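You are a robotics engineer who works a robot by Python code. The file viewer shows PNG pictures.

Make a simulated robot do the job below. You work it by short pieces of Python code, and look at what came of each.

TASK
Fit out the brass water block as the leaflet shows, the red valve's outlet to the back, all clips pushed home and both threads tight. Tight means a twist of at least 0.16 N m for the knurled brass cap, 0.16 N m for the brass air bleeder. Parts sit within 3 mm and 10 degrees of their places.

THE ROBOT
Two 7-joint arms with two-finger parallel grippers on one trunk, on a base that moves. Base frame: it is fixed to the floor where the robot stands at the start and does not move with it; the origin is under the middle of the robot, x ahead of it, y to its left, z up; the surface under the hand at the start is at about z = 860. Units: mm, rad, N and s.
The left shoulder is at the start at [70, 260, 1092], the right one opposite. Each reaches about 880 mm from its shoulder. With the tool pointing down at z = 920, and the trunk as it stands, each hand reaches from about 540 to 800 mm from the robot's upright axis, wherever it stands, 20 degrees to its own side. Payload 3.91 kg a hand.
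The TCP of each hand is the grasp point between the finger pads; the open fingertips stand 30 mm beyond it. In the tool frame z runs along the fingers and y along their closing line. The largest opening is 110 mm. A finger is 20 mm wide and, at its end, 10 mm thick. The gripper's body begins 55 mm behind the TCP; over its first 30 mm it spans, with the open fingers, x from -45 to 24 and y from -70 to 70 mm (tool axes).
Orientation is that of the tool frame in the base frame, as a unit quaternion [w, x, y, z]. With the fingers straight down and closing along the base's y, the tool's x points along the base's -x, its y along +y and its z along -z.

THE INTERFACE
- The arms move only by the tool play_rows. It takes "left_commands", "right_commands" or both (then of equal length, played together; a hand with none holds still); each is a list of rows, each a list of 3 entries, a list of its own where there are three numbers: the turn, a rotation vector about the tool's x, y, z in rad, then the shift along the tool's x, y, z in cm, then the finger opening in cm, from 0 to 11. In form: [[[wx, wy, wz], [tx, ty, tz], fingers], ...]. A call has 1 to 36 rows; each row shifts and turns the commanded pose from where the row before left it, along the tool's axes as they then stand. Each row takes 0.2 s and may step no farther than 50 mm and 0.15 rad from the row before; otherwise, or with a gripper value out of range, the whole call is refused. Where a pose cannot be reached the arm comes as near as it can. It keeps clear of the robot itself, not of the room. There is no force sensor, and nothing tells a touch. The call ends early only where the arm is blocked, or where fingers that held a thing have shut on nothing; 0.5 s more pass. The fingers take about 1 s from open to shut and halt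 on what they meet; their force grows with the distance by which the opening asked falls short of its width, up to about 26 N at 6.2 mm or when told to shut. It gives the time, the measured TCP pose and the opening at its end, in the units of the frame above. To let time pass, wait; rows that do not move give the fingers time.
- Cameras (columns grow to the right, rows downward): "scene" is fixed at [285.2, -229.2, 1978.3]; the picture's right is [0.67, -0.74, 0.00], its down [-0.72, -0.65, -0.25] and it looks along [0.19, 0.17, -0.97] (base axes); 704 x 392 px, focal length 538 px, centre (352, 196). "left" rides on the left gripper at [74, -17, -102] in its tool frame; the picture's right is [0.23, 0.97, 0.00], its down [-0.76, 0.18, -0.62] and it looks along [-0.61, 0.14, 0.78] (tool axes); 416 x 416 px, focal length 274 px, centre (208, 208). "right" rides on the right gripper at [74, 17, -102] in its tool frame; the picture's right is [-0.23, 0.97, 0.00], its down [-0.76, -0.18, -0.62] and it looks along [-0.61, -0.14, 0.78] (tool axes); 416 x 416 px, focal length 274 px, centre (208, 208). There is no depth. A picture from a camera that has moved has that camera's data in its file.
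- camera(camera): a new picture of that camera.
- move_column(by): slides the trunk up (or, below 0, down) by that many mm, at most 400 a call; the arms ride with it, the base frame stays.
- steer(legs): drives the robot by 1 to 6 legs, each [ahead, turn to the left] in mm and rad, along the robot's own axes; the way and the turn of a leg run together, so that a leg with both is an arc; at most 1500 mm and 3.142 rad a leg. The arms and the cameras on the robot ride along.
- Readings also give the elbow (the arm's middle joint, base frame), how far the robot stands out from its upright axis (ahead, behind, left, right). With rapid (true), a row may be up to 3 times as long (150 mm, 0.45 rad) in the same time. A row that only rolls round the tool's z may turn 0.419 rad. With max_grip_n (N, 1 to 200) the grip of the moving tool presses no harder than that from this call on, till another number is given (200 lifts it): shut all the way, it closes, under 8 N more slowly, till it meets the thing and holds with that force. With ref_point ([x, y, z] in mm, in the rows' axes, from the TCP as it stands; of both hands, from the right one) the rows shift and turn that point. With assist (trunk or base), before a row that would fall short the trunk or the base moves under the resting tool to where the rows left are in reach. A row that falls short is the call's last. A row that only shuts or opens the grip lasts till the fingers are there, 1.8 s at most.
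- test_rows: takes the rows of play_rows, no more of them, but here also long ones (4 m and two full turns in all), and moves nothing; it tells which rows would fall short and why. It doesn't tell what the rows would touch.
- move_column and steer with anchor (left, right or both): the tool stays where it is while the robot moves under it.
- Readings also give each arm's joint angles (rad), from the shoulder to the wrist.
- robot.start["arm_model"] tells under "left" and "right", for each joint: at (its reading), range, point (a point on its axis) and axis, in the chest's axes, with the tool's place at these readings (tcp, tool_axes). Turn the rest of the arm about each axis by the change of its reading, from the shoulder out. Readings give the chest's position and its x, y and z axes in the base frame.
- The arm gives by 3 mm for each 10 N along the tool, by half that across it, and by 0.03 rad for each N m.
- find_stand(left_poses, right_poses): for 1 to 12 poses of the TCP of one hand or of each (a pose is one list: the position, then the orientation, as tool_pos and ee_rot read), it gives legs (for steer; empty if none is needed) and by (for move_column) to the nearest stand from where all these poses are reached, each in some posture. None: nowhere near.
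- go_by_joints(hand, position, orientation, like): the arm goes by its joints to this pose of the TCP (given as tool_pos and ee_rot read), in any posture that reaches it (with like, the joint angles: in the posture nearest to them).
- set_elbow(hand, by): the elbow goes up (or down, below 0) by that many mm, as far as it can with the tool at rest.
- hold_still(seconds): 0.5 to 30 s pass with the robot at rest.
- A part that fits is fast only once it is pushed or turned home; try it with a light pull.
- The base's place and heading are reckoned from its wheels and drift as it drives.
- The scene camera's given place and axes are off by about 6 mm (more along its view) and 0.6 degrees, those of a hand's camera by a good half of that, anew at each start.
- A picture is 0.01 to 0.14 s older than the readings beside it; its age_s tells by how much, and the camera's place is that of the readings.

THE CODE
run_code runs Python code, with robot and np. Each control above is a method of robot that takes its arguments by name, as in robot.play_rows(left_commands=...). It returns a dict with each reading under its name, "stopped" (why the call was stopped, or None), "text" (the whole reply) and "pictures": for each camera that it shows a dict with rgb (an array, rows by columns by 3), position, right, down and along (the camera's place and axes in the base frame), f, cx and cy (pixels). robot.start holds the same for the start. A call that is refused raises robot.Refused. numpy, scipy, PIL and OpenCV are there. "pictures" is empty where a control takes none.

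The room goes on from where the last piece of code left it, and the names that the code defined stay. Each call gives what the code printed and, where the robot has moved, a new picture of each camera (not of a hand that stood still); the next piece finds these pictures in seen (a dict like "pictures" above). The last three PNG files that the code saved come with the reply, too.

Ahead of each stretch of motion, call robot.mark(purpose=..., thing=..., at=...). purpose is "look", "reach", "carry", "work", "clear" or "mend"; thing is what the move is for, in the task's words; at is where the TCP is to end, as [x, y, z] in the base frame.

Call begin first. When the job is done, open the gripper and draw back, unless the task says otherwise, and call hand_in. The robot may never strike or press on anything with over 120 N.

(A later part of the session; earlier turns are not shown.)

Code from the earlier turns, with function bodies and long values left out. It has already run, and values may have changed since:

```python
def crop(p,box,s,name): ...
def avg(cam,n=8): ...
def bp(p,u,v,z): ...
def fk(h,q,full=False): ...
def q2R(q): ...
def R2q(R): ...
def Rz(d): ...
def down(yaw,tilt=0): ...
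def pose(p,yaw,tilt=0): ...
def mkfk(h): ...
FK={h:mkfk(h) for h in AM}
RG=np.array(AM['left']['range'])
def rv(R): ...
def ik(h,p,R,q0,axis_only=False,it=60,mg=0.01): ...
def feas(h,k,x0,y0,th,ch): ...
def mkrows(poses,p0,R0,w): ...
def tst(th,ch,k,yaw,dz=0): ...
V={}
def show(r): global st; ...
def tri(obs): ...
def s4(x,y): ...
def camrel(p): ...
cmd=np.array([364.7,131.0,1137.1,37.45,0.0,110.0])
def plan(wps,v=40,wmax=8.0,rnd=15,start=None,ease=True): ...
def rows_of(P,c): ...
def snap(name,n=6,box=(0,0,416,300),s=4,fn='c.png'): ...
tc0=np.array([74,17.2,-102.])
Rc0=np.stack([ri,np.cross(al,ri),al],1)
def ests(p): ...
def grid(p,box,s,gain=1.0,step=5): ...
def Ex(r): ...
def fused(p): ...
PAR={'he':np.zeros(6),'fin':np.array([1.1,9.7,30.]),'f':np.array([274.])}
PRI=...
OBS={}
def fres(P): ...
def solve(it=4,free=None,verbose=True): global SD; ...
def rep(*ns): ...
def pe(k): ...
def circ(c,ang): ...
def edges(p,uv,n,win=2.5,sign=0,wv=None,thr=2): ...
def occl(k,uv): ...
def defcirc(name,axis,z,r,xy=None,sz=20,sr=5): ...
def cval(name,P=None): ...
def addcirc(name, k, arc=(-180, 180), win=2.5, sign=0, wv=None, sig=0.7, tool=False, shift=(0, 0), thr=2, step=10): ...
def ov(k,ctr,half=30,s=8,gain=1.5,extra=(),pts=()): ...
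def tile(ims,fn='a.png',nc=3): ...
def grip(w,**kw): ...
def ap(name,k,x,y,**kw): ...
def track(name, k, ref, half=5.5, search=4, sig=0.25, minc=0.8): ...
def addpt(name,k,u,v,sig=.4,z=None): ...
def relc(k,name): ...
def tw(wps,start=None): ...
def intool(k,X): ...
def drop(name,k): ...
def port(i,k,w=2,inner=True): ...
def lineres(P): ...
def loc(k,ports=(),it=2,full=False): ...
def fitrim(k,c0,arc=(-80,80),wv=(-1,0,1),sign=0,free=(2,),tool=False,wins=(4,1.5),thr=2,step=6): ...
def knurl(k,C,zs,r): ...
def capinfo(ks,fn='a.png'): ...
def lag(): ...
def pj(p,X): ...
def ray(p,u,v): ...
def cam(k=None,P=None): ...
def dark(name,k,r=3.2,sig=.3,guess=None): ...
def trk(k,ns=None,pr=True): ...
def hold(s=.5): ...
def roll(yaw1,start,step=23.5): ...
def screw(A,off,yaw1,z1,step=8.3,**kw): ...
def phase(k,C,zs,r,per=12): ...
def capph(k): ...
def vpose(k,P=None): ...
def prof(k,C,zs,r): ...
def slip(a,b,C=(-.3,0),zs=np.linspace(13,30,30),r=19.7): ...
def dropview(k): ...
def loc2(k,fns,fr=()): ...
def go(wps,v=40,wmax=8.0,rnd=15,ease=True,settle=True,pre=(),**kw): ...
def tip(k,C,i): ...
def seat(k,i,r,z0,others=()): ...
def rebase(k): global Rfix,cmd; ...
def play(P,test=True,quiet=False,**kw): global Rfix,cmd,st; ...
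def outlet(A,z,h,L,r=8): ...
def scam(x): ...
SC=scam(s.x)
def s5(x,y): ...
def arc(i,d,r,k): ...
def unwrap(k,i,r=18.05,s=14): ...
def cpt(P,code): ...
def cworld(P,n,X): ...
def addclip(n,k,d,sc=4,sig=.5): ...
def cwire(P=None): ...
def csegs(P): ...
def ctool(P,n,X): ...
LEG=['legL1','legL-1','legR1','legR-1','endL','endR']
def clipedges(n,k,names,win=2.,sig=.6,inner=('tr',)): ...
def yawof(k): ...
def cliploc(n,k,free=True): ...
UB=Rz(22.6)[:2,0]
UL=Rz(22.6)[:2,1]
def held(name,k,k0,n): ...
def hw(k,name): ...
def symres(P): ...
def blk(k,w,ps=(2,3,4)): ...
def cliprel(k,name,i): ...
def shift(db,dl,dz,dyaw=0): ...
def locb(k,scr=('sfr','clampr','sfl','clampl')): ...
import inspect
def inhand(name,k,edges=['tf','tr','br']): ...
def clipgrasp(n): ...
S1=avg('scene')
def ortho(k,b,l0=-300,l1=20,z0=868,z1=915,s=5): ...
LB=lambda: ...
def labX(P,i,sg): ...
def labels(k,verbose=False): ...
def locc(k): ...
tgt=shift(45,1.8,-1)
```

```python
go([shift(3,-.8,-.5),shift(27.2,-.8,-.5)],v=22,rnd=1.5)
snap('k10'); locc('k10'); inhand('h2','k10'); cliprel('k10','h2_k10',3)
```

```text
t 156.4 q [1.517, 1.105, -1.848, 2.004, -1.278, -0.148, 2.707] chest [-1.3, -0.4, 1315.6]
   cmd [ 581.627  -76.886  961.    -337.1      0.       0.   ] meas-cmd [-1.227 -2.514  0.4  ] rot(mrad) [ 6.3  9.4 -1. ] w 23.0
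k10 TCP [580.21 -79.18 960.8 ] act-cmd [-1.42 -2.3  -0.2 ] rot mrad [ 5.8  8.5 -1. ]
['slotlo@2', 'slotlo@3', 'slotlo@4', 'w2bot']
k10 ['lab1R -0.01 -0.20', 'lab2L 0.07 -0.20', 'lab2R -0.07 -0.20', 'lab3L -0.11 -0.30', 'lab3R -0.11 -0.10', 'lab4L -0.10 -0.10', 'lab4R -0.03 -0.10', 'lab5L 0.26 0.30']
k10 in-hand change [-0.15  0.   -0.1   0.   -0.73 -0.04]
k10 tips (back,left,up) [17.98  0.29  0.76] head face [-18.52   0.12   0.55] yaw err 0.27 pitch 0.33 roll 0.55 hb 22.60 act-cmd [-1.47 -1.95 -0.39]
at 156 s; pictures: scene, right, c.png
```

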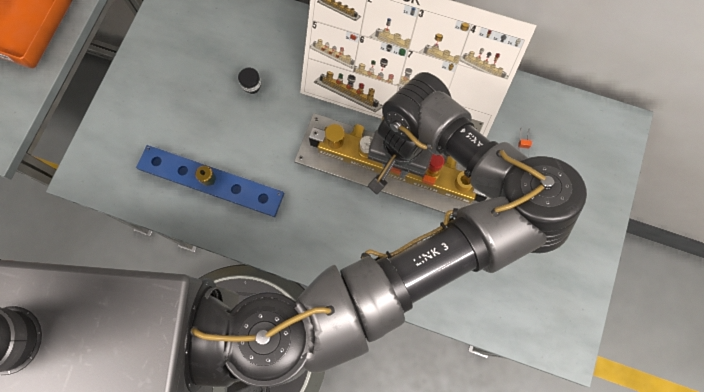

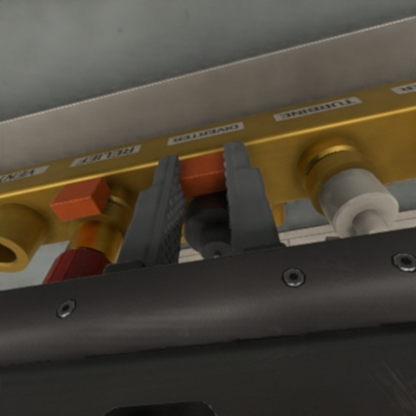

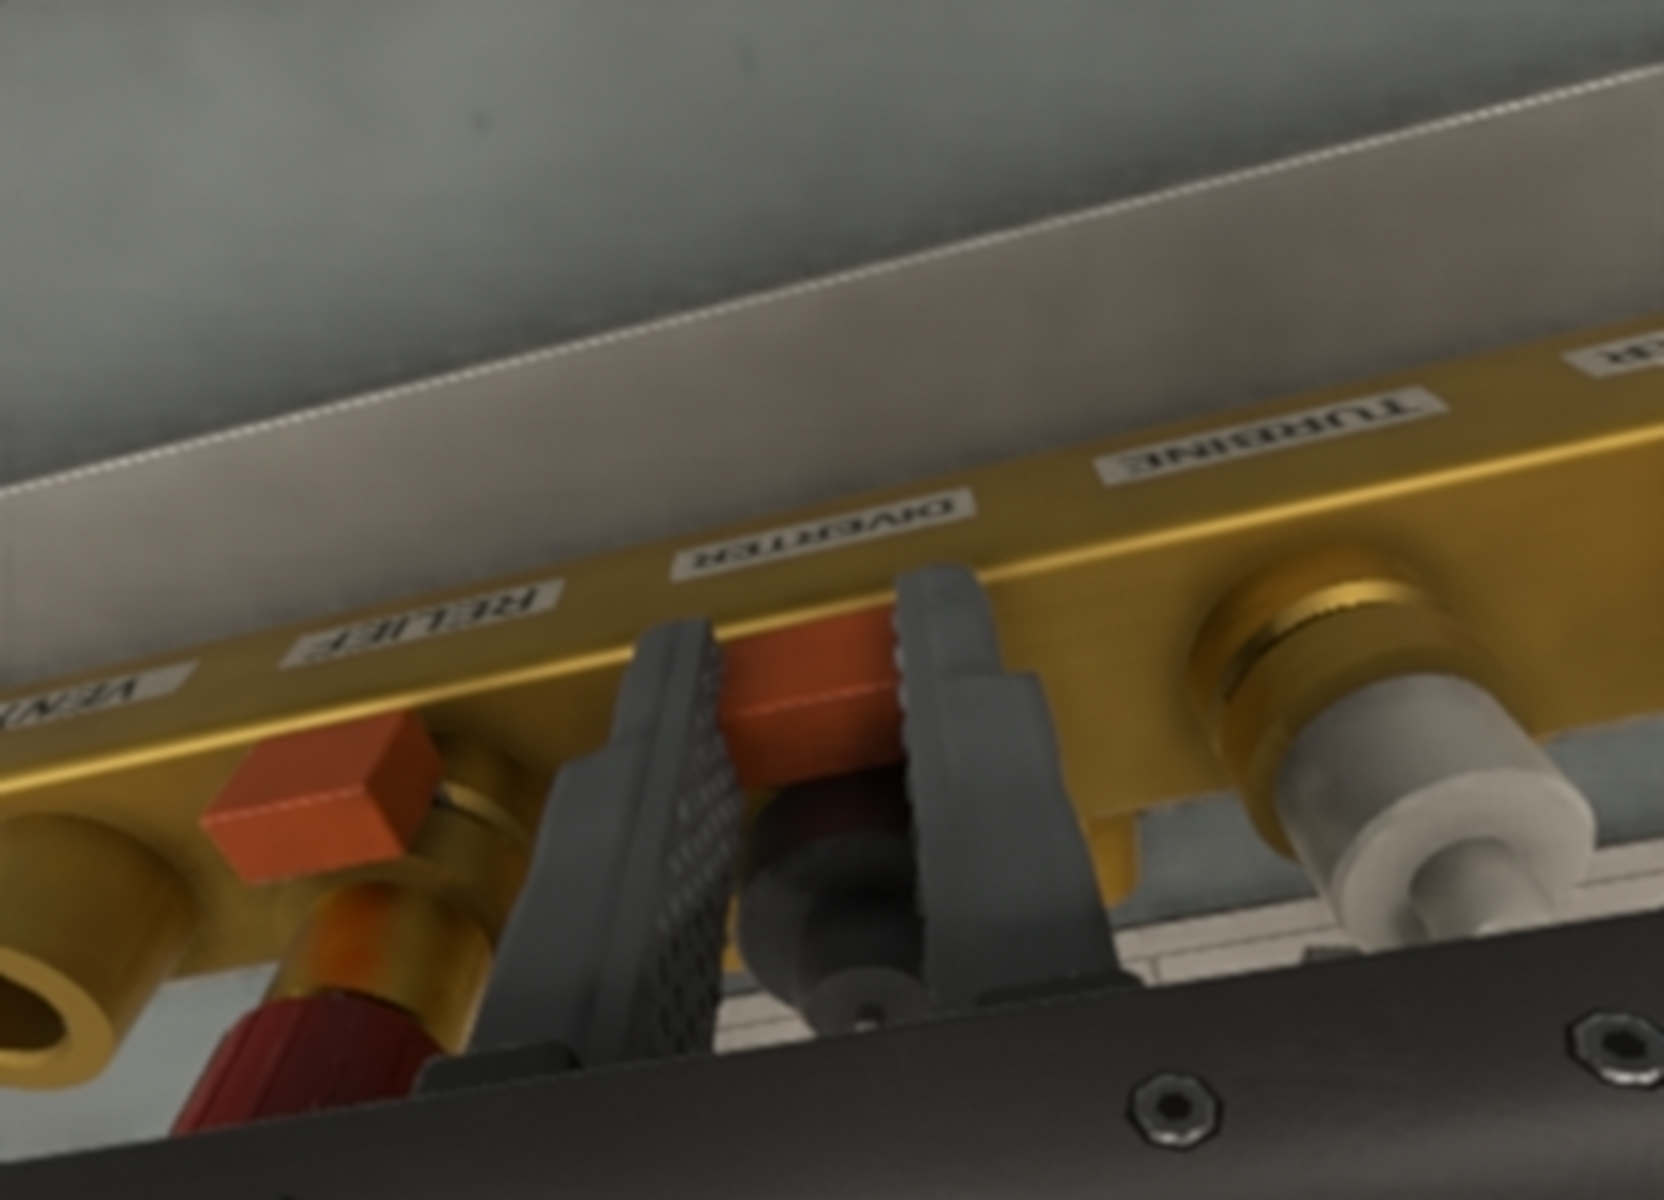

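```python
go([shift(-4.2,0,0)],v=25,rnd=2)
snap('k11',fn=None); locc('k11'); inhand('h2','k11'); cliprel('k11','h2_k11',3)
G,yw=clipgrasp(1); w1=shift(-25,0,18)
print(G,yw,(G-PAR['P1'])@UL,G@UB)
W=[(*w1,0,42),(*(PAR['P4']-62*UB),995,None,0,44),(*(PAR['P4']-50*UB-90*UL),1000,None,0,44),(*G,968,yw,0,44),(*G,938,yw,0,44)]
print(tw(W+[(*G,896,yw,0,44)]))
for u,v,z in((486,148,861),(536,25,1090),(487,224,866),(502,175,866)):
    X=bp(SC,u,v,z); print(X.round(0),'b',(X[:2]@UB).round(0),'l',((X[:2]-PAR['P1'])@UL).round(0))
```

```text
t 157.0 q [1.517, 1.11, -1.847, 2.021, -1.279, -0.161, 2.719] chest [0.8, -0.6, 1316.0]
   cmd [ 577.75  -78.5   961.   -337.1     0.      0.  ] meas-cmd [ 2.45 -0.9   0.3 ] rot(mrad) [ 7.8  1.6 -2.9] w 23.0
k11 TCP [579.76 -79.45 961.04] act-cmd [ 2.01 -0.95  0.04] rot mrad [ 7.8  1.1 -2.5]
['slotlo@2', 'slotlo@3', 'slotlo@4', 'w2bot']
k11 ['lab1R -0.04 -0.10', 'lab2L 0.01 -0.10', 'lab2R -0.01 -0.10', 'lab3L -0.10 -0.20', 'lab3R -0.14 0.00', 'lab4L -0.17 -0.10', 'lab4R -0.04 -0.10', 'lab5L 0.06 0.40']
k11 in-hand change [-0.18  0.   -0.03  0.01 -0.75 -0.08]
k11 tips (back,left,up) [17.99  0.33  0.88] head face [-18.51   0.16   0.39] yaw err 0.27 pitch 0.77 roll 0.51 hb 22.60 act-cmd [ 2.16 -0.38 -0.55]
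[ 828.84  -241.539] -326.25741573264423 -386.00933078767275 672.3716470622263
every row is in reach
[ 772. -182.  861.] b 643.0 l -309.0
[ 924. -110. 1090.] b 810.0 l -301.0
[ 639. -289.  866.] b 479.0 l -357.0
[ 745. -246.  866.] b 593.0 l -358.0
at 157 s; pictures: scene
```

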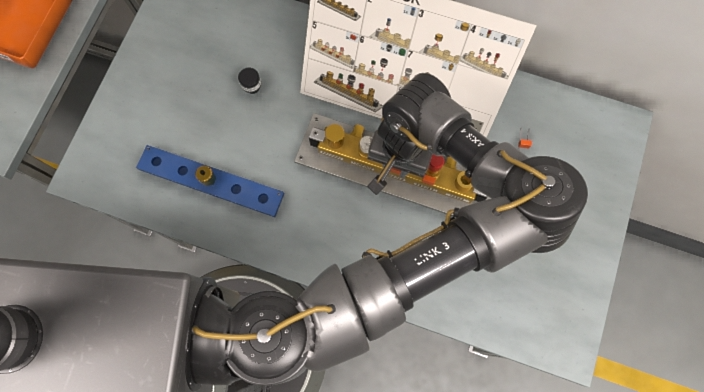

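```python
BL=lambda b,l,z:np.r_[b*UB+(l+PAR['P1']@UL)*UL,z]
E=np.array([BL(628+.6*(z-866),-309,z) for z in np.linspace(861,1000,15)])
c_=[]
for k in V:
    try: c=cam(k)
    except Exception: continue
    uv=pj(c,E); d=(E-np.array(c['position']))@np.array(c['along'])
    n=((uv[:,0]>0)&(uv[:,0]<416)&(uv[:,1]>0)&(uv[:,1]<290-uv[:,0]*.15)&(d>0)).sum()
    if n>2: c_.append((k,int(n),V[k]['cmd'][:4].round(0).tolist() if 'cmd' in V[k] else None))
for x in c_: print(x)
tile([grid(S1,(450,10,570,170),7,1.0,step=10)])
```

```text
('v0', 7, None)
('v15', 3, [548.0, 62.0, 1035.0, 3.0])
('t11', 7, [604.0, -69.0, 1035.0, -67.0])
('t12', 3, [601.0, -67.0, 1009.0, -67.0])
('r4', 7, [629.0, -132.0, 1060.0, -100.0])
('r5', 5, [630.0, -131.0, 1033.0, -100.0])
('r6', 4, [630.0, -132.0, 994.0, -100.0])
at 157 s; pictures: a.png
```

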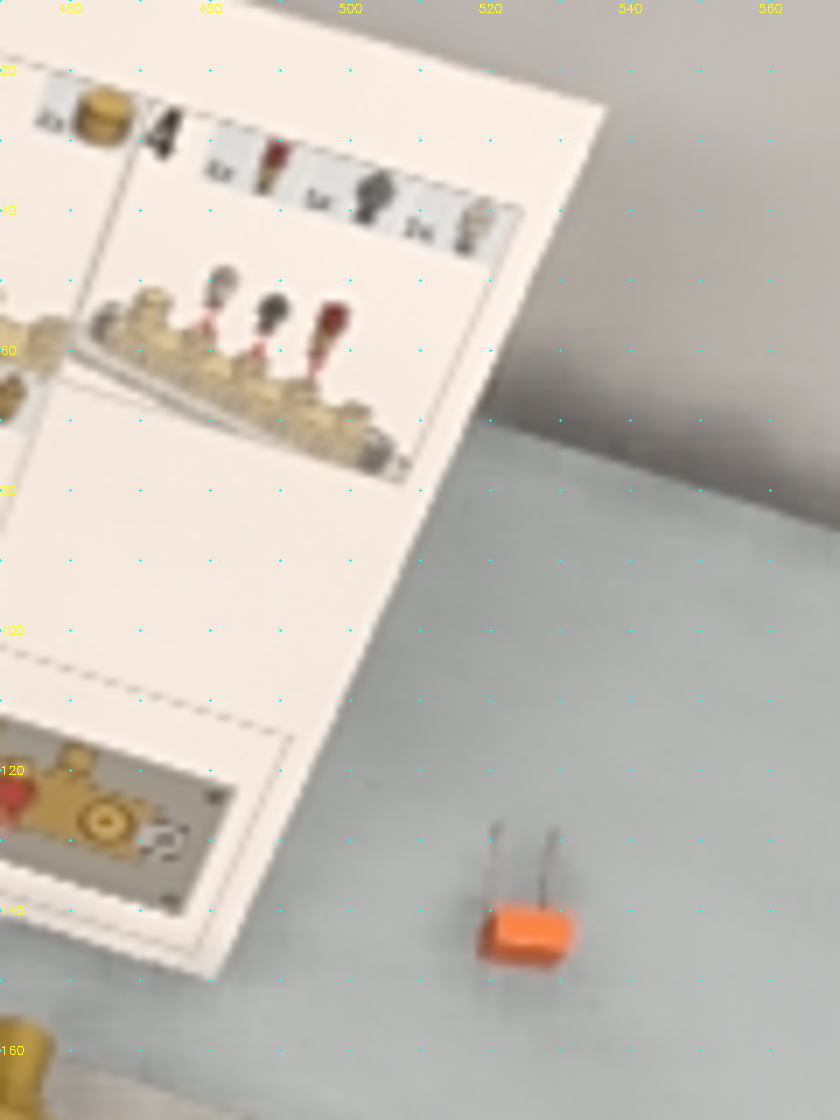

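```python
def bl(X): return np.array([X[:2]@UB,(X[:2]-PAR['P1'])@UL,X[2]]).round(1)
print(bl(bp(SC,481,150,861)),bl(bp(SC,481,150,870)))
for z in(1090,1110,1130,1150): print(bl(bp(SC,536.7,25,z)))
print('clip',bl(bp(SC,526,142.5,880.5)),bl(np.r_[PAR['clip1'][:2],861]))
E=np.array([BL(628+.6*(z-866),-300,z) for z in np.linspace(861,950,15)])
tile([ov(k,(208,208),208,2,1.2,extra=[E]) for k in('v0','t11','r4')])
```

```text
[ 635.  -300.3  861. ] [ 631.3 -299.2  870. ]
[ 810.9 -302.6 1090. ]
[ 796.6 -299.6 1110. ]
[ 782.3 -296.5 1130. ]
[ 768.  -293.5 1150. ]
clip [ 675.8 -384.9  880.5] [ 675.3 -385.4  861. ]
at 157 s; pictures: none, as the robot has not moved
```

View /tmp/a.png

```text
The path /tmp/a.png does not exist. Please provide a valid path.
```

```python
import os; print(os.getcwd())
tile([ov(k,(208,208),208,2,1.2,extra=[E]) for k in('v0','r4')],fn='b.png')
```

```text
/workdir/runs/start0
at 157 s; pictures: b.png
```

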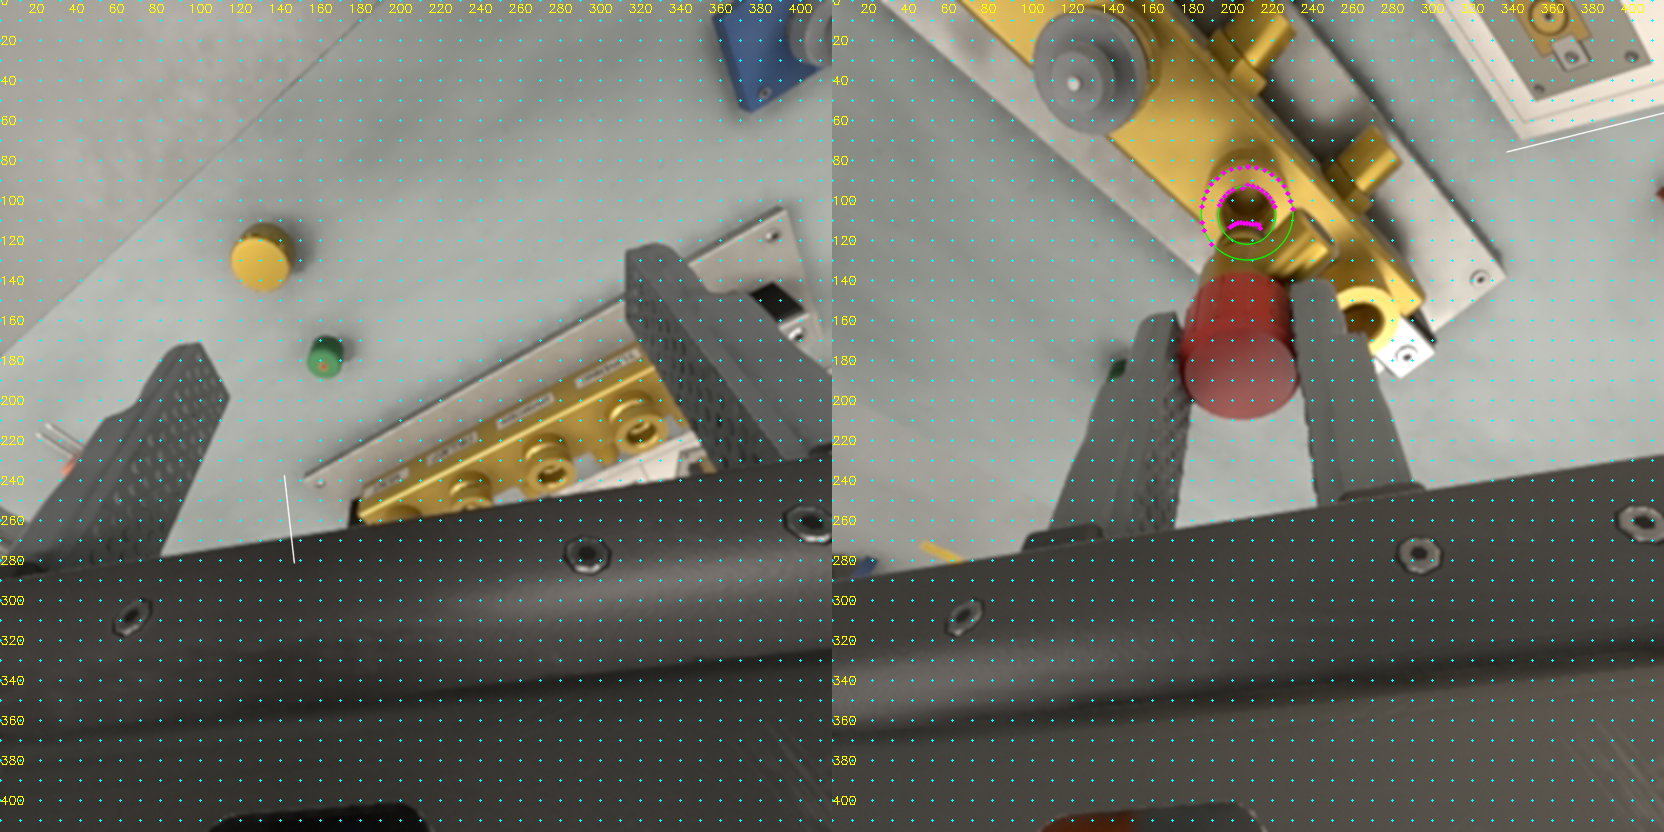

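```python
Gs=G-3*UL
W=[(*w1,0,42),(*(PAR['P4']-60*UB),993,None,0,44),(*(PAR['P4']-40*UB-85*UL),997,None,0,44),(*(Gs-6*UL-6*UB),988,yw-2,0,44),(*Gs,962,yw,0,44),(*Gs,938,yw,0,44)]
t=tw(W+[(*G,896,yw,0,44)]); print(t); assert 'every row' in t
robot.mark(purpose="clear",thing="second orange clip",at=[float(x) for x in w1[:3]])
c=cmd.copy(); c[:2]+=.7*UB; c[5]=38
play([c],test=False,quiet=True)
if st['right_width']<33: grip(38)
robot.mark(purpose="reach",thing="third orange clip",at=[float(G[0]),float(G[1]),895.])
go(W,v=42,wmax=7.8,rnd=10)
snap('c7',fn=None); cliploc(1,'c7')
```

```text
every row is in reach
   cmd [ 578.396  -78.231  961.    -337.1      0.      38.   ] meas-cmd [0.804 0.931 1.1  ] rot(mrad) [ 7.8  1.6 -2.9] w 37.9
t 160.6 q [1.414, 0.822, -2.286, 0.394, -1.052, 0.696, 1.445] chest [0.3, -0.1, 1315.7]
   cmd [ 829.993 -244.309  938.    -326.257    0.      44.   ] meas-cmd [ 1.407 -3.791 -4.8  ] rot(mrad) [ 5.7  1.7 -4.9] w 44.0
clip in tool [-5.245  5.751 73.647] yaw hand 33.50742264767502 clip [ 831.986 -239.696   33.807] act-cmd [ 0.924 -3.523 -2.943] ztab [861.456]
at 161 s; pictures: scene, right, a.png
```

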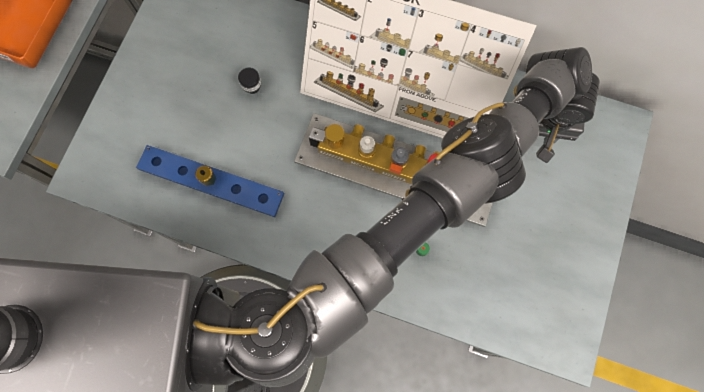

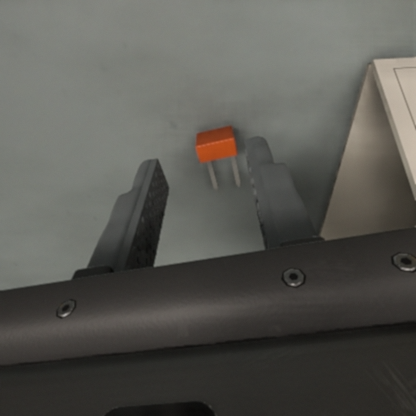

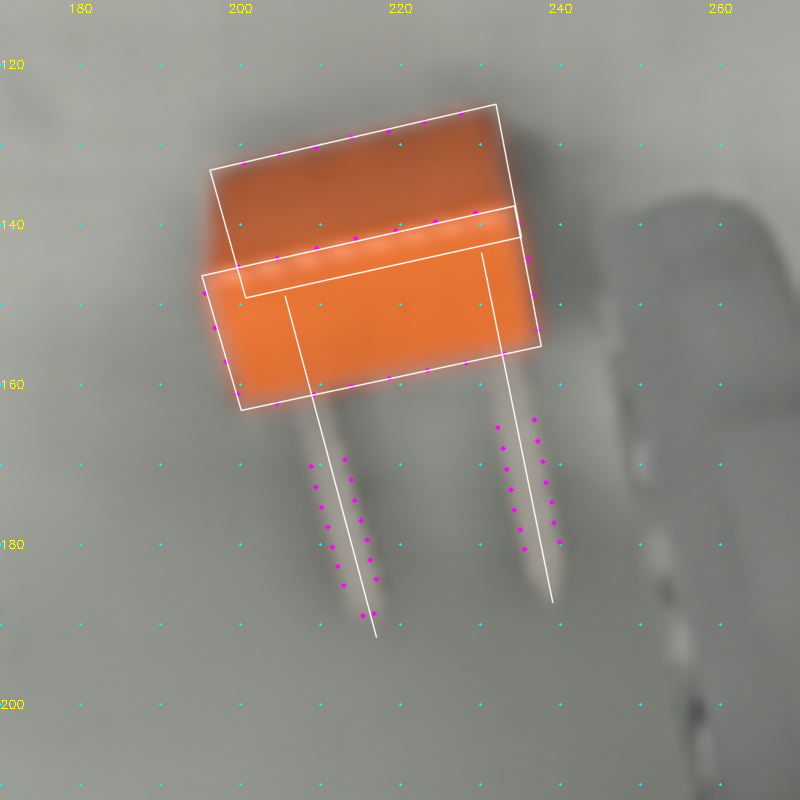

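```python
print('leaflet corner',bl(bp(cam('c7'),373,59,861)),bl(bp(cam('c7'),416,197,950)))
assert bl(bp(cam('c7'),373,59,861))[1]>-303
G,yw=clipgrasp(1); d=vpose('c7')[0]-cmd[:3]
dy=PAR['clip1'][2]-yawof('c7')
go([(G[0]-d[0],G[1]-d[1],922,cmd[3]+dy,0,41),(None,None,895.4-d[2],None,0,37)],v=26,rnd=4)
snap('c8',fn=None); cliploc(1,'c8')
```

```text
leaflet corner [ 633.1 -296.4  861. ] [ 663.  -311.9  950. ]
t 161.8 q [1.307, 0.771, -2.327, 0.332, -0.925, 0.768, 1.546] chest [0.3, 0.1, 1315.6]
   cmd [ 828.569 -237.841  898.343 -325.957    0.      37.   ] meas-cmd [ 0.231 -3.059 -4.143] rot(mrad) [  5.1   3.7 -10.1] w 37.5
clip in tool [-3.209 -2.686 35.07 ] yaw hand 33.52639748014677 clip [ 832.077 -240.054   33.86 ] act-cmd [-0.504 -1.922 -1.924] ztab [861.33]
at 162 s; pictures: scene, right, a.png
```

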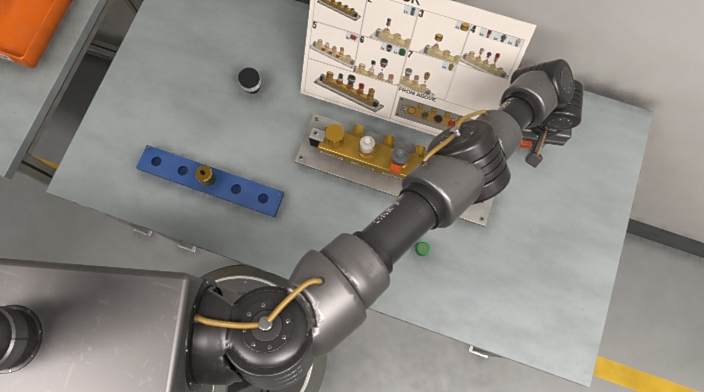

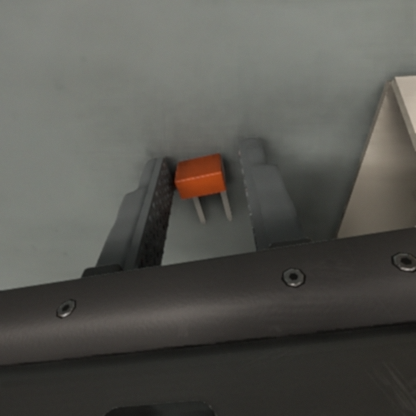

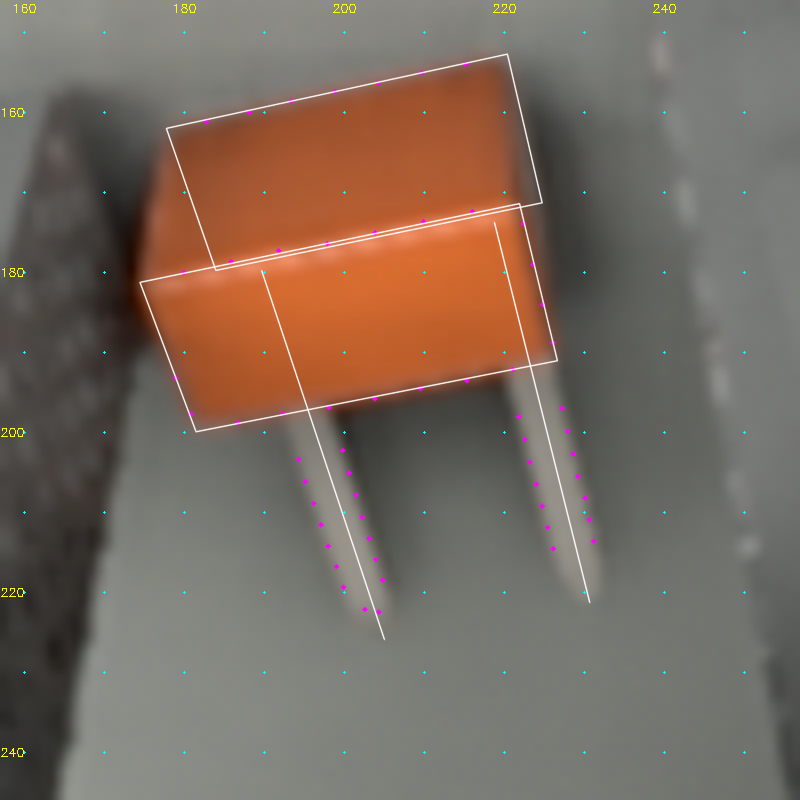

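```python
h=np.radians(33.7); ul=np.array([-np.sin(h),np.cos(h)])
c1=cmd.copy(); c1[:2]-=2.3*ul; c1[2]-=1.0; c2=c1.copy(); c2[5]=0
play([c1,c2],test=False,quiet=True,max_grip_n=26)
if st['right_width']>25: grip(0)
snap('k12',fn=None); held('h1','k12','c8',1)
assert 21<st['right_width']<25
T=PAR['P2']-70*UB
W=[(*(cmd[:2]-3*UL),925),(*BL(610,-385,0)[:2],985,-328),(*BL(460,-330,0)[:2],1000,-333),(*(PAR['P4']-85*UB),992,-337.1),(*(PAR['P2']-80*UB-40*UL),990),(*T,978),(*T,962.5)]
print(tw(W+[(*(T+46*UB),962.5)]))
```

```text
cmd [ 829.845 -239.755  897.343 -325.957    0.       0.   ] meas-cmd [ 0.555 -1.545 -1.743] rot(mrad) [  5.7   1.8 -10.1] w 22.9
h1 [-3.21  0.   35.07  0.   -0.04  0.  ] -> [-2.7  -0.04 35.1   0.02 -0.31 -0.18]
right hand would fall short: row 6, 7 (row 6: joint 5, 7 at its end (1 is at the shoulder); short by 34.0 mm and 0.0 rad; another posture of the arm reaches the last pose; with assist the robot looks for a place from which the rows are in reach)
at 163 s; pictures: scene, right
```

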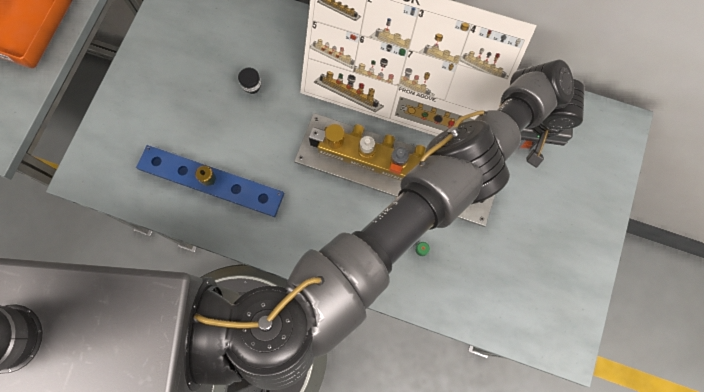

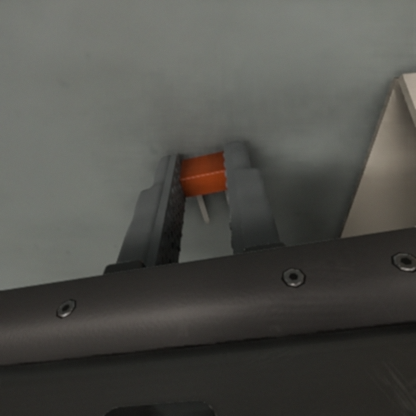

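```python
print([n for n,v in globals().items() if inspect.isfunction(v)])
M=robot.start['arm_model']['right']; print(M)
print({k:v for k,v in st.items() if k not in('pictures','text')})
base=W[:4]
for b in(-70,-66,-64,-62,-58,-50):
    T=PAR['P2']+b*UB
    print(b,tw(base+[(*(PAR['P2']+(b-6)*UB-40*UL),990),(*T,978),(*T,963.5),(*(PAR['P2']-24*UB),963.5)])[:170])
```

```text
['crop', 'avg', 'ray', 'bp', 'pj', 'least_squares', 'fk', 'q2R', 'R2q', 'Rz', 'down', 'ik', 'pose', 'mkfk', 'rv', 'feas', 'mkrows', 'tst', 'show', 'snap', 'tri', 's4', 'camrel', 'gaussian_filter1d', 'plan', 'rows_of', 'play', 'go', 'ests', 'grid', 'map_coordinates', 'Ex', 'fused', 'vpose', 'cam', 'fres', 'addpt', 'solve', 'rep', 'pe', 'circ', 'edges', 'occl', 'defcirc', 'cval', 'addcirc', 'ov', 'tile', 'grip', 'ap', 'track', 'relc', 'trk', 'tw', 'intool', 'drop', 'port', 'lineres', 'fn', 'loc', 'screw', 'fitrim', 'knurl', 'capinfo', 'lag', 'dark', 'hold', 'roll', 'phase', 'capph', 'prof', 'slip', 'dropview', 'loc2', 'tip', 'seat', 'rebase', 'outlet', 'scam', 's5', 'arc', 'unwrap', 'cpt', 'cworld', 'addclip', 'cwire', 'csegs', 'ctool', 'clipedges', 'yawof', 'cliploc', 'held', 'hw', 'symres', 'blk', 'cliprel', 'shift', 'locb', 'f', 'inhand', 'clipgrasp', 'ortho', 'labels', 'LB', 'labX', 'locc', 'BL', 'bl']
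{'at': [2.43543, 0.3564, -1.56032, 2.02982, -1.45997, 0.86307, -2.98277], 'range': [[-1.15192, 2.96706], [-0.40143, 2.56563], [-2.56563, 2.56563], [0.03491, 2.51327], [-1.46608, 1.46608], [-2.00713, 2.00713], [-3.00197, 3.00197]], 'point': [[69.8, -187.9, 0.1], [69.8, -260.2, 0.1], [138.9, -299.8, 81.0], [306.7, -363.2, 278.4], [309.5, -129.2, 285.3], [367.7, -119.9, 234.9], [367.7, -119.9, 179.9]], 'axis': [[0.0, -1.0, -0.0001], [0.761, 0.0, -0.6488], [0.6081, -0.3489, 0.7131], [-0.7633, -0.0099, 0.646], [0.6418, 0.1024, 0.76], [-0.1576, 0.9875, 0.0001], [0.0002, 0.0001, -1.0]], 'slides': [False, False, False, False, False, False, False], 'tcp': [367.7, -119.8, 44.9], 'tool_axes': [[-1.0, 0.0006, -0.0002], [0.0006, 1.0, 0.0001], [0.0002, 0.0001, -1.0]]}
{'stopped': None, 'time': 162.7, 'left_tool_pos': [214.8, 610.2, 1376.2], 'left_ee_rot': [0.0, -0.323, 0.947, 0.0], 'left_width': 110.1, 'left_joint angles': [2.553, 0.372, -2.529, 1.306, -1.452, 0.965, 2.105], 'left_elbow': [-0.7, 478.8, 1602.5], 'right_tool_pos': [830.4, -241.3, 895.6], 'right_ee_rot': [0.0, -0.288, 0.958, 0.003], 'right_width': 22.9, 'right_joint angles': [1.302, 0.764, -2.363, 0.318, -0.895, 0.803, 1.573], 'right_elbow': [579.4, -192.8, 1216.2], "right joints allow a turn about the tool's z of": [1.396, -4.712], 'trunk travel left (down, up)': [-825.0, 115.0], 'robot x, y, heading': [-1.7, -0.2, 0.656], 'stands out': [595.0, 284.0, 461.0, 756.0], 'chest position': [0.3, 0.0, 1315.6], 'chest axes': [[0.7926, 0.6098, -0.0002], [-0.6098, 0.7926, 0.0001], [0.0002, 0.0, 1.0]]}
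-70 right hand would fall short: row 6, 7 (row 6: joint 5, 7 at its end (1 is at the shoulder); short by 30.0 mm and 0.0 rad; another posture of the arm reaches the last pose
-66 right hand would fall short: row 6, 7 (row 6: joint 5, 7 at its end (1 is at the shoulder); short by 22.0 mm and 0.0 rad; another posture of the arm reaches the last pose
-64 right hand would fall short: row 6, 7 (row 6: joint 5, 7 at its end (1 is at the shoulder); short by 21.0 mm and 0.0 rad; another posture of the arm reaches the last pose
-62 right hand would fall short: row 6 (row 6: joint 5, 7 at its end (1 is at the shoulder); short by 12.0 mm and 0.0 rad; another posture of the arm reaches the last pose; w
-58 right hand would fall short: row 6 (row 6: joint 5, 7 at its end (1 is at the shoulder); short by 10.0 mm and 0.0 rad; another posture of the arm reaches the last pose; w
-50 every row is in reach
at 163 s; pictures: scene
```

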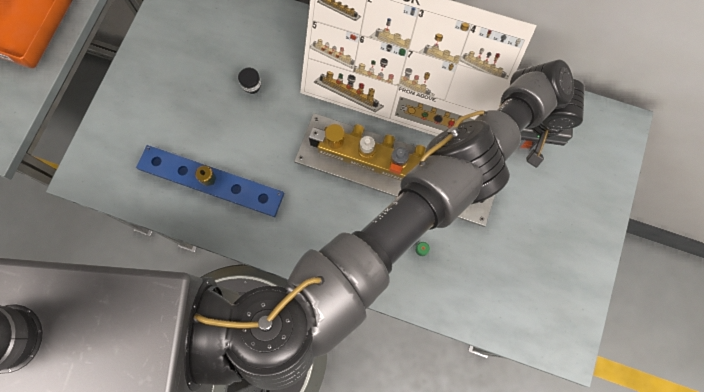

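```python
from scipy.optimize import minimize
q8=np.array([1.517,1.162,-1.876,2.178,-1.278,-0.216,2.815])
def marg(p,yaw,th=.656,ch=1315.6,q0=q8,tilt=0,xy=(0,0)):
    B=Rz(-np.degrees(th)); pc=B@(np.array(p)-[*xy,ch]); Rc=B@down(yaw,tilt)
    def eq(x):
        t,R,_,_=FK['right'](x[:7]); return np.r_[(t-pc)/300,rv(R@Rc.T)]
    r=minimize(lambda x:-x[7],np.r_[q0,0],method='SLSQP',constraints=[{'type':'eq','fun':eq},{'type':'ineq','fun':lambda x:np.r_[x[:7]-RG[:,0],RG[:,1]-x[:7]]-x[7]}],options={'maxiter':100})
    return round(r.x[7],3),r.x[:7].round(2)
print('P3',marg((*(PAR['P3']-70*UB),962),22.9))
for ch in(1250,1280,1315.6,1350,1390,1425):
    print(ch,marg((*(PAR['P2']-70*UB),963),22.9,ch=ch))
for th in(.70,.75,.8,.85):
    print(th,marg((*(PAR['P2']-70*UB),963),22.9,th=th))
for b in(-70,-50,-24):
    print('other wrap',b,marg((*(PAR['P2']+b*UB),963),22.9,q0=q8-[0,0,0,0,0,0,5.8]))
```

```text
P3 (np.float64(0.167), array([ 1.51,  1.15, -1.86,  2.19, -1.3 , -0.22,  2.83]))
1250 (np.float64(-0.157), array([ 1.63,  0.97, -1.75,  2.31, -1.45, -0.06,  3.16]))
1280 (np.float64(-0.116), array([ 1.36,  0.97, -1.48,  2.27, -1.58, -0.15,  3.12]))
1315.6 (np.float64(-0.055), array([ 1.27,  0.96, -1.51,  2.2 , -1.52, -0.24,  3.06]))
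1350 (np.float64(0.015), array([ 1.2 ,  0.95, -1.54,  2.13, -1.45, -0.32,  2.99]))
1390 (np.float64(0.109), array([ 1.12,  0.93, -1.57,  2.04, -1.36, -0.4 ,  2.89]))
1425 (np.float64(0.198), array([ 1.06,  0.91, -1.6 ,  1.95, -1.27, -0.45,  2.8 ]))
0.7 (np.float64(-0.074), array([ 1.22,  1.02, -1.45,  2.24, -1.54, -0.25,  3.08]))
0.75 (np.float64(-0.091), array([ 1.15,  1.09, -1.38,  2.29, -1.56, -0.26,  3.09]))
0.8 (np.float64(-0.1), array([ 1.75,  1.1 , -2.24,  2.33, -1.13, -0.28,  3.1 ]))
0.85 (np.float64(-0.092), array([ 2.  ,  1.06, -2.66,  2.36, -0.9 , -0.31,  3.09]))
other wrap -70 (np.float64(-0.171), array([ 2.  ,  0.63, -2.74,  2.22, -0.64, -0.19, -3.17]))
other wrap -50 (np.float64(-0.201), array([ 2.01,  0.61, -2.77,  2.16, -0.6 , -0.13, -3.2 ]))
other wrap -24 (np.float64(-0.234), array([ 2.02,  0.58, -2.8 ,  2.07, -0.55, -0.05, -3.24]))
at 163 s; pictures: none, as the robot has not moved
```

```python
qs={'far':np.array([1.3,.6,-2.2,.6,-.9,.7,0.]),'near':np.array([1.4,1.2,-1.8,2.,-1.2,-.2,0.])}
def yr(p,ch,q0):
    B=Rz(-np.degrees(.656)); pc=B@(np.array(p)-[0,0,ch])
    def eq(x):
        t,R,_,_=FK['right'](x[:7]); return np.r_[(t-pc)/300,R[:2,2],x[6]]
    r=minimize(lambda x:-x[7],np.r_[q0,0],method='SLSQP',constraints=[{'type':'eq','fun':eq},{'type':'ineq','fun':lambda x:np.r_[x[:7]-RG[:,0],RG[:,1]-x[:7]]-x[7]}],options={'maxiter':100})
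    R=B.T@FK['right'](r.x[:7])[1]; y=np.degrees(np.arctan2(-R[1,0],-R[0,0])); y=y%360-360
    return round(float(r.x[7]),2),r.x[:6].round(2),'yaw range',round(y+172),round(y-172),r.success
for ch in(1315.6,1385,1400):
    print(ch)
    for n,p,q in(('green',(506,-223,895),'near'),('green hi',(506,-223,990),'near'),('P2',(577,-4,1000),'near'),('P2hi',(577,-4,1035),'near'),('black',(538,306,905),'far'),('P3',(604,-69,1030),'near'),('bleed',(314,211,930),'near'),('bleed hi',(314,211,990),'near'),('P5',(658,-198,985),'near')):
        print('  ',n,yr(p,ch,qs[q]))
p=robot.camera(camera='left')
```

```text
1315.6
   green (0.35, array([ 0.43,  1.46, -1.02,  2.17, -1.12, -0.4 ]), 'yaw range', -27, -371, True)
   green hi (0.16, array([-0.78,  2.41, -0.52,  2.35, -0.07, -0.23]), 'yaw range', -19, -363, True)
   P2 (0.36, array([ 1.85,  0.85, -2.21,  2.01, -1.11, -0.01]), 'yaw range', 3, -341, True)
   P2hi (0.33, array([ 1.95,  0.84, -2.23,  2.04, -1.13,  0.06]), 'yaw range', 4, -340, True)
   black (0.38, array([ 1.49, -0.02, -2.1 ,  0.93, -1.09,  0.23]), 'yaw range', -1, -345, True)
   P3 (0.29, array([ 1.99,  1.02, -2.27,  2.02, -1.17,  0.05]), 'yaw range', -7, -351, True)
   bleed (0.37, array([ 1.58, -0.04, -2.06,  1.93, -1.1 , -0.16]), 'yaw range', 50, -294, True)
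   bleed hi (0.37, array([ 1.74, -0.03, -2.02,  2.03, -1.09, -0.04]), 'yaw range', 55, -289, True)
   P5 (0.28, array([ 1.92,  1.3 , -2.29,  1.77, -1.19,  0.02]), 'yaw range', -35, -379, True)
1385
   green (0.52, array([ 0.38,  1.36, -1.13,  1.99, -0.94, -0.46]), 'yaw range', -36, -380, True)
   green hi (0.29, array([ 0.51,  1.5 , -1.04,  2.23, -1.18, -0.36]), 'yaw range', -24, -368, True)
   P2 (0.42, array([ 1.63,  0.83, -2.15,  1.9 , -1.05, -0.12]), 'yaw range', -2, -346, True)
   P2hi (0.39, array([ 1.74,  0.84, -2.18,  1.96, -1.08, -0.07]), 'yaw range', 1, -343, True)
   black (0.29, array([ 1.3 , -0.11, -2.05,  0.61, -1.08,  0.19]), 'yaw range', -13, -357, True)
   P3 (0.37, array([ 1.75,  1.02, -2.19,  1.93, -1.09, -0.07]), 'yaw range', -11, -355, True)
   bleed (0.37, array([ 1.4 , -0.03, -2.09,  1.77, -1.09, -0.27]), 'yaw range', 42, -302, True)
   bleed hi (0.37, array([ 1.56, -0.04, -2.07,  1.91, -1.1 , -0.17]), 'yaw range', 49, -295, True)
   P5 (0.43, array([ 1.6 ,  1.27, -2.13,  1.67, -1.03, -0.04]), 'yaw range', -38, -382, True)
1400
   green (0.57, array([ 0.38,  1.33, -1.16,  1.95, -0.9 , -0.47]), 'yaw range', -38, -382, True)
   green hi (0.32, array([ 0.46,  1.48, -1.02,  2.19, -1.14, -0.38]), 'yaw range', -26, -370, True)
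   P2 (0.43, array([ 1.59,  0.83, -2.14,  1.87, -1.04, -0.15]), 'yaw range', -3, -347, True)
   P2hi (0.4, array([ 1.69,  0.84, -2.17,  1.94, -1.07, -0.09]), 'yaw range', 0, -344, True)
   black (0.26, array([ 1.3 , -0.14, -2.24,  0.61, -0.97,  0.32]), 'yaw range', -7, -351, True)
   P3 (0.39, array([ 1.69,  1.01, -2.18,  1.91, -1.08, -0.1 ]), 'yaw range', -12, -356, True)
   bleed (0.37, array([ 1.36, -0.03, -2.09,  1.73, -1.09, -0.29]), 'yaw range', 40, -304, True)
   bleed hi (0.37, array([ 1.52, -0.04, -2.08,  1.88, -1.1 , -0.2 ]), 'yaw range', 47, -297, True)
   P5 (0.46, array([ 1.53,  1.26, -2.1 ,  1.65, -1.  , -0.05]), 'yaw range', -39, -383, True)
at 163 s; pictures: none, as the robot has not moved
```

```python
T=PAR['P2']-69*UB
robot.mark(purpose="carry",thing="third orange clip",at=[float(T[0]),float(T[1]),963.])
st=robot.move_column(by=80); cmd[2]+=80
print(st['stopped'],st['chest position'],np.array(st['right_tool_pos'])-cmd[:3],st['right_width'],st['robot x, y, heading'])
W=[(*BL(610,-388,0)[:2],988,-328),(*BL(460,-330,0)[:2],1000,-333),(*(PAR['P4']-85*UB),994,-337.1),(*(PAR['P2']-78*UB-40*UL),990),(*T,978),(*T,963.5)]
t=tw(W+[(*(T+46*UB),963.5)]); print(t)
if 'every row' in t and not st['stopped']:
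    go(W,v=42,wmax=7.8,rnd=10)
    snap('k13'); locc('k13'); inhand('h1','k13',['tf','tr','br']+LEG); cliprel('k13','h1_k13',2)
```

```text
None [1.1, 0.7, 1395.8] [ 1.855 -1.445 -2.243] 22.9 [-1.7, -0.2, 0.656]
every row is in reach
t 167.9 q [1.208, 0.923, -1.73, 2.025, -1.248, -0.389, 2.889] chest [0.7, 0.2, 1396.3]
   cmd [ 513.374  -30.599  963.5   -337.1      0.       0.   ] meas-cmd [-0.074  0.799 -1.9  ] rot(mrad) [ 2.4 -1.6 -7.2] w 22.9
k13 TCP [513.09 -29.78 930.58] act-cmd [ -0.29   0.82 -32.92] rot mrad [ 2.8  0.1 -7.2]
[]
k13 []
k13 in-hand change [ 0.03 -0.03  0.3   0.01 -0.29  0.05]
k13 tips (back,left,up) [-23.88   0.89 -30.78] head face [-60.34   0.88 -31.2 ] yaw err 0.01 pitch 0.66 roll 0.12 hb 22.60 act-cmd [ -0.29   0.82 -32.92]
at 168 s; pictures: scene, right, left, c.png
```

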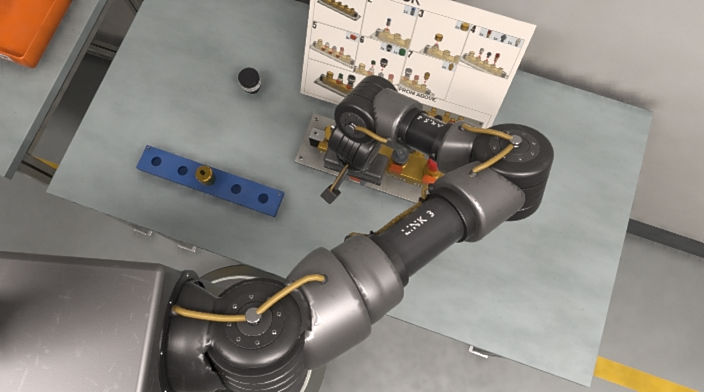

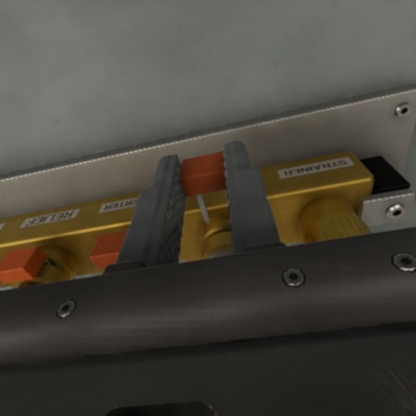

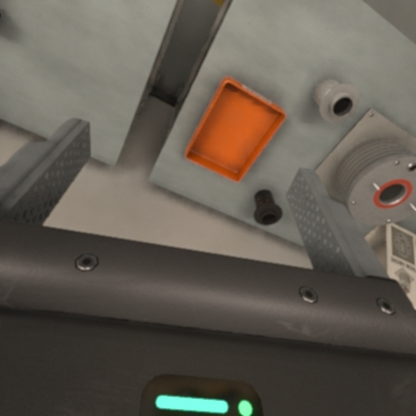

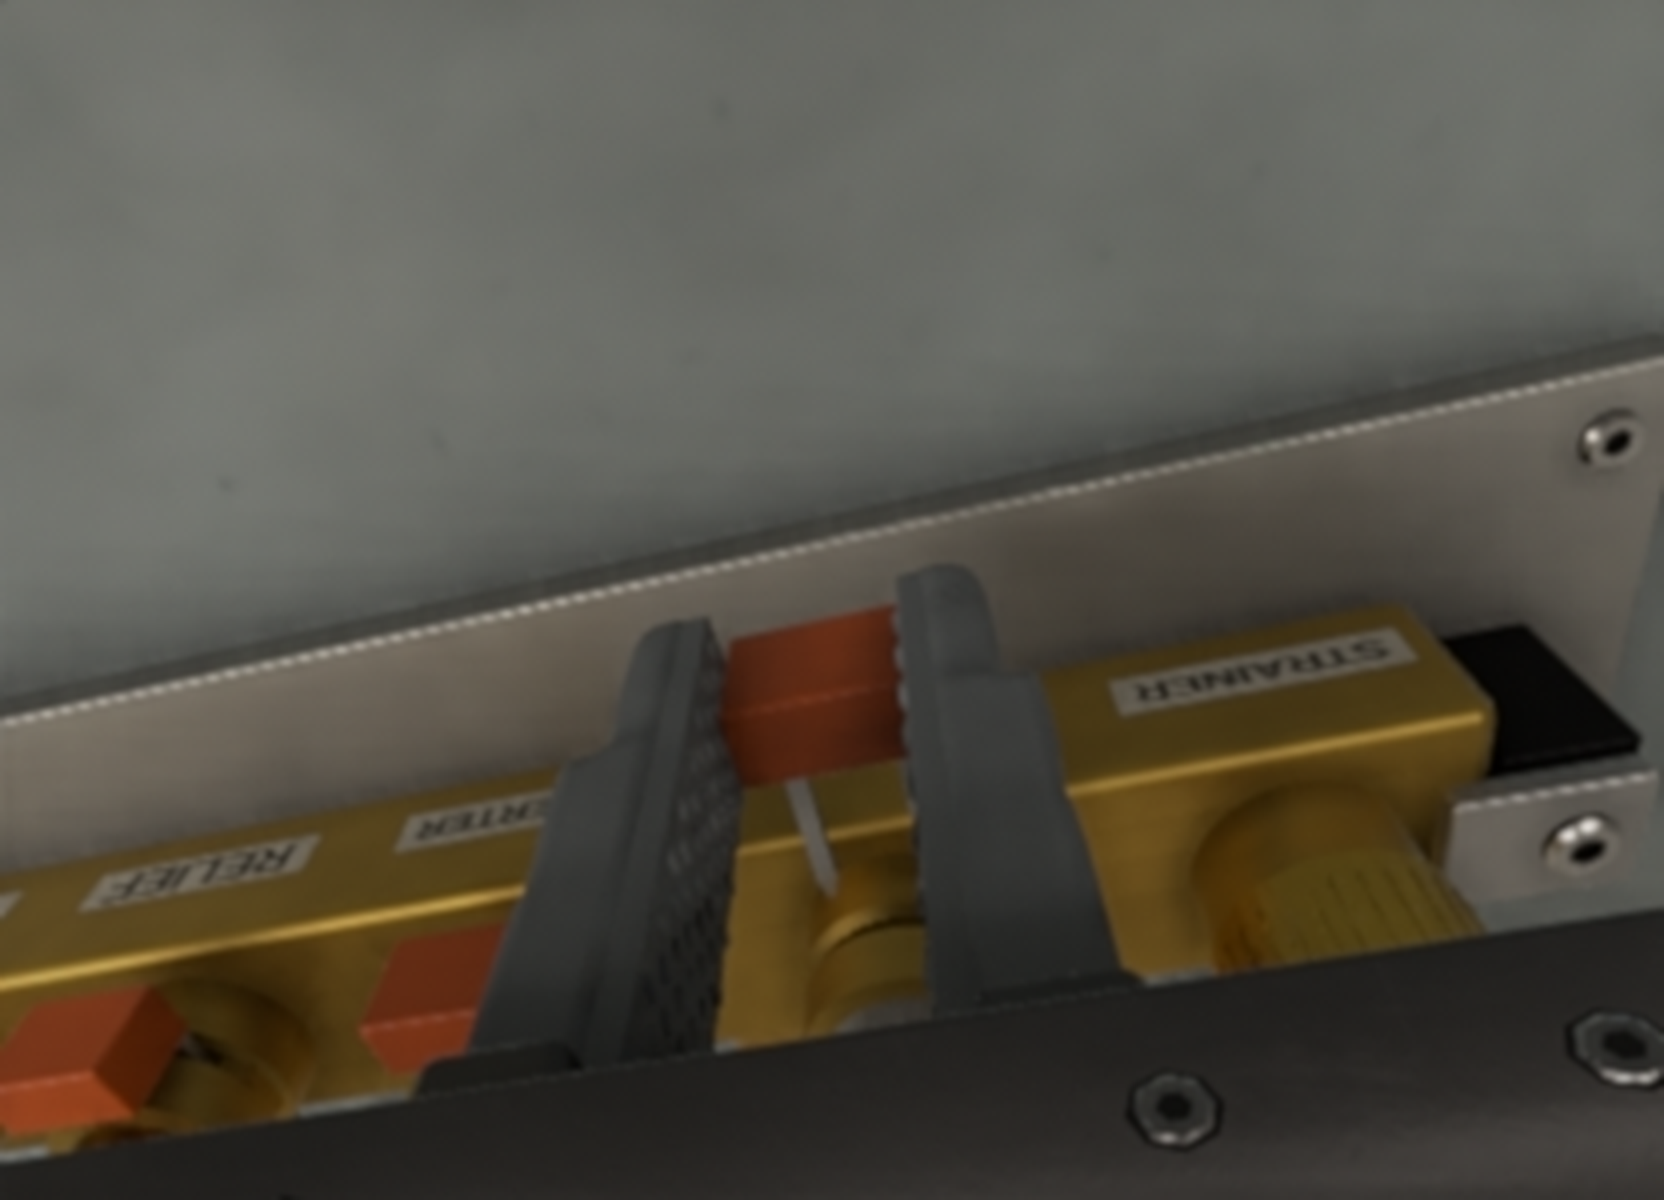

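```python
def ests(p):
    s=p['st']; out=[(np.array(s['right_tool_pos']),q2R(s['right_ee_rot']))]
    Rc=np.stack([p['right'],p['down'],p['along']],1); U,_,W=np.linalg.svd(Rc@Rc0.T); R=U@W; out.append((p['position']-R@tc0,R))
    t,R,_,_=FK['right'](np.array(s['right_joint angles'])); B=Rz(np.degrees(.6555)); out.append((B@t+[-1.0,0,s['chest position'][2]+.5],B@R))
    return out
del V['k13']['fz']; PAR['k13']=np.zeros(6)
locc('k13'); cliprel('k13','h1_k13',2)
```

```text
k13 TCP [512.96 -29.97 961.25] act-cmd [-0.41  0.63 -2.25] rot mrad [ 1.2  0.2 -4.6]
['ceh1_k13', 'slotlo@2', 'w2bot', 'sfl', 'clampl']
k13 ['lab1L -0.09 -0.20', 'lab1R 0.01 -0.10', 'lab3R -0.19 -0.20', 'lab4L -0.22 0.10', 'lab4R -0.43 -0.20', 'lab5L 0.56 -2.00']
k13 tips (back,left,up) [-23.71   1.12  -0.29] head face [-60.17   0.97  -0.71] yaw err 0.23 pitch 0.66 roll 0.02 hb 22.60 act-cmd [-0.17  0.99 -2.43]
at 168 s; pictures: none, as the robot has not moved
```

```python
tgt=shift(43,-1,0)
robot.mark(purpose="work",thing="third orange clip, pushed into port 2",at=[float(x) for x in tgt[:3]])
go([shift(3,-1,0),shift(17.5,-1,0)],v=22,rnd=1.5)
snap('k14',fn=None); locc('k14'); inhand('h1','k14'); a,b=cliprel('k14','h1_k14',2)
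```

```text
t 168.9 q [1.218, 0.916, -1.716, 1.963, -1.246, -0.358, 2.838] chest [0.9, 0.2, 1396.3]
   cmd [ 529.915  -24.797  963.5   -337.1      0.       0.   ] meas-cmd [ 0.685  1.397 -1.4  ] rot(mrad) [ 2.   0.4 -7.2] w 22.9
k14 TCP [530.4  -23.68 962.01] act-cmd [ 0.48  1.12 -1.49] rot mrad [ 2.6  0.2 -6.9]
['w2bot', 'clampl']
k14 ['lab1R -0.23 -0.40', 'lab3R -0.18 -0.10', 'lab4L 0.12 0.10', 'lab4R 0.08 0.00']
k14 in-hand change [ 0.26 -0.    0.04 -0.01 -0.16  0.03]
k14 tips (back,left,up) [-5.71  0.21  0.72] head face [-42.18   0.23   0.39] yaw err -0.03 pitch 0.53 roll 0.13 hb 22.60 act-cmd [ 0.41  1.47 -1.57]
at 169 s; pictures: scene, right
```

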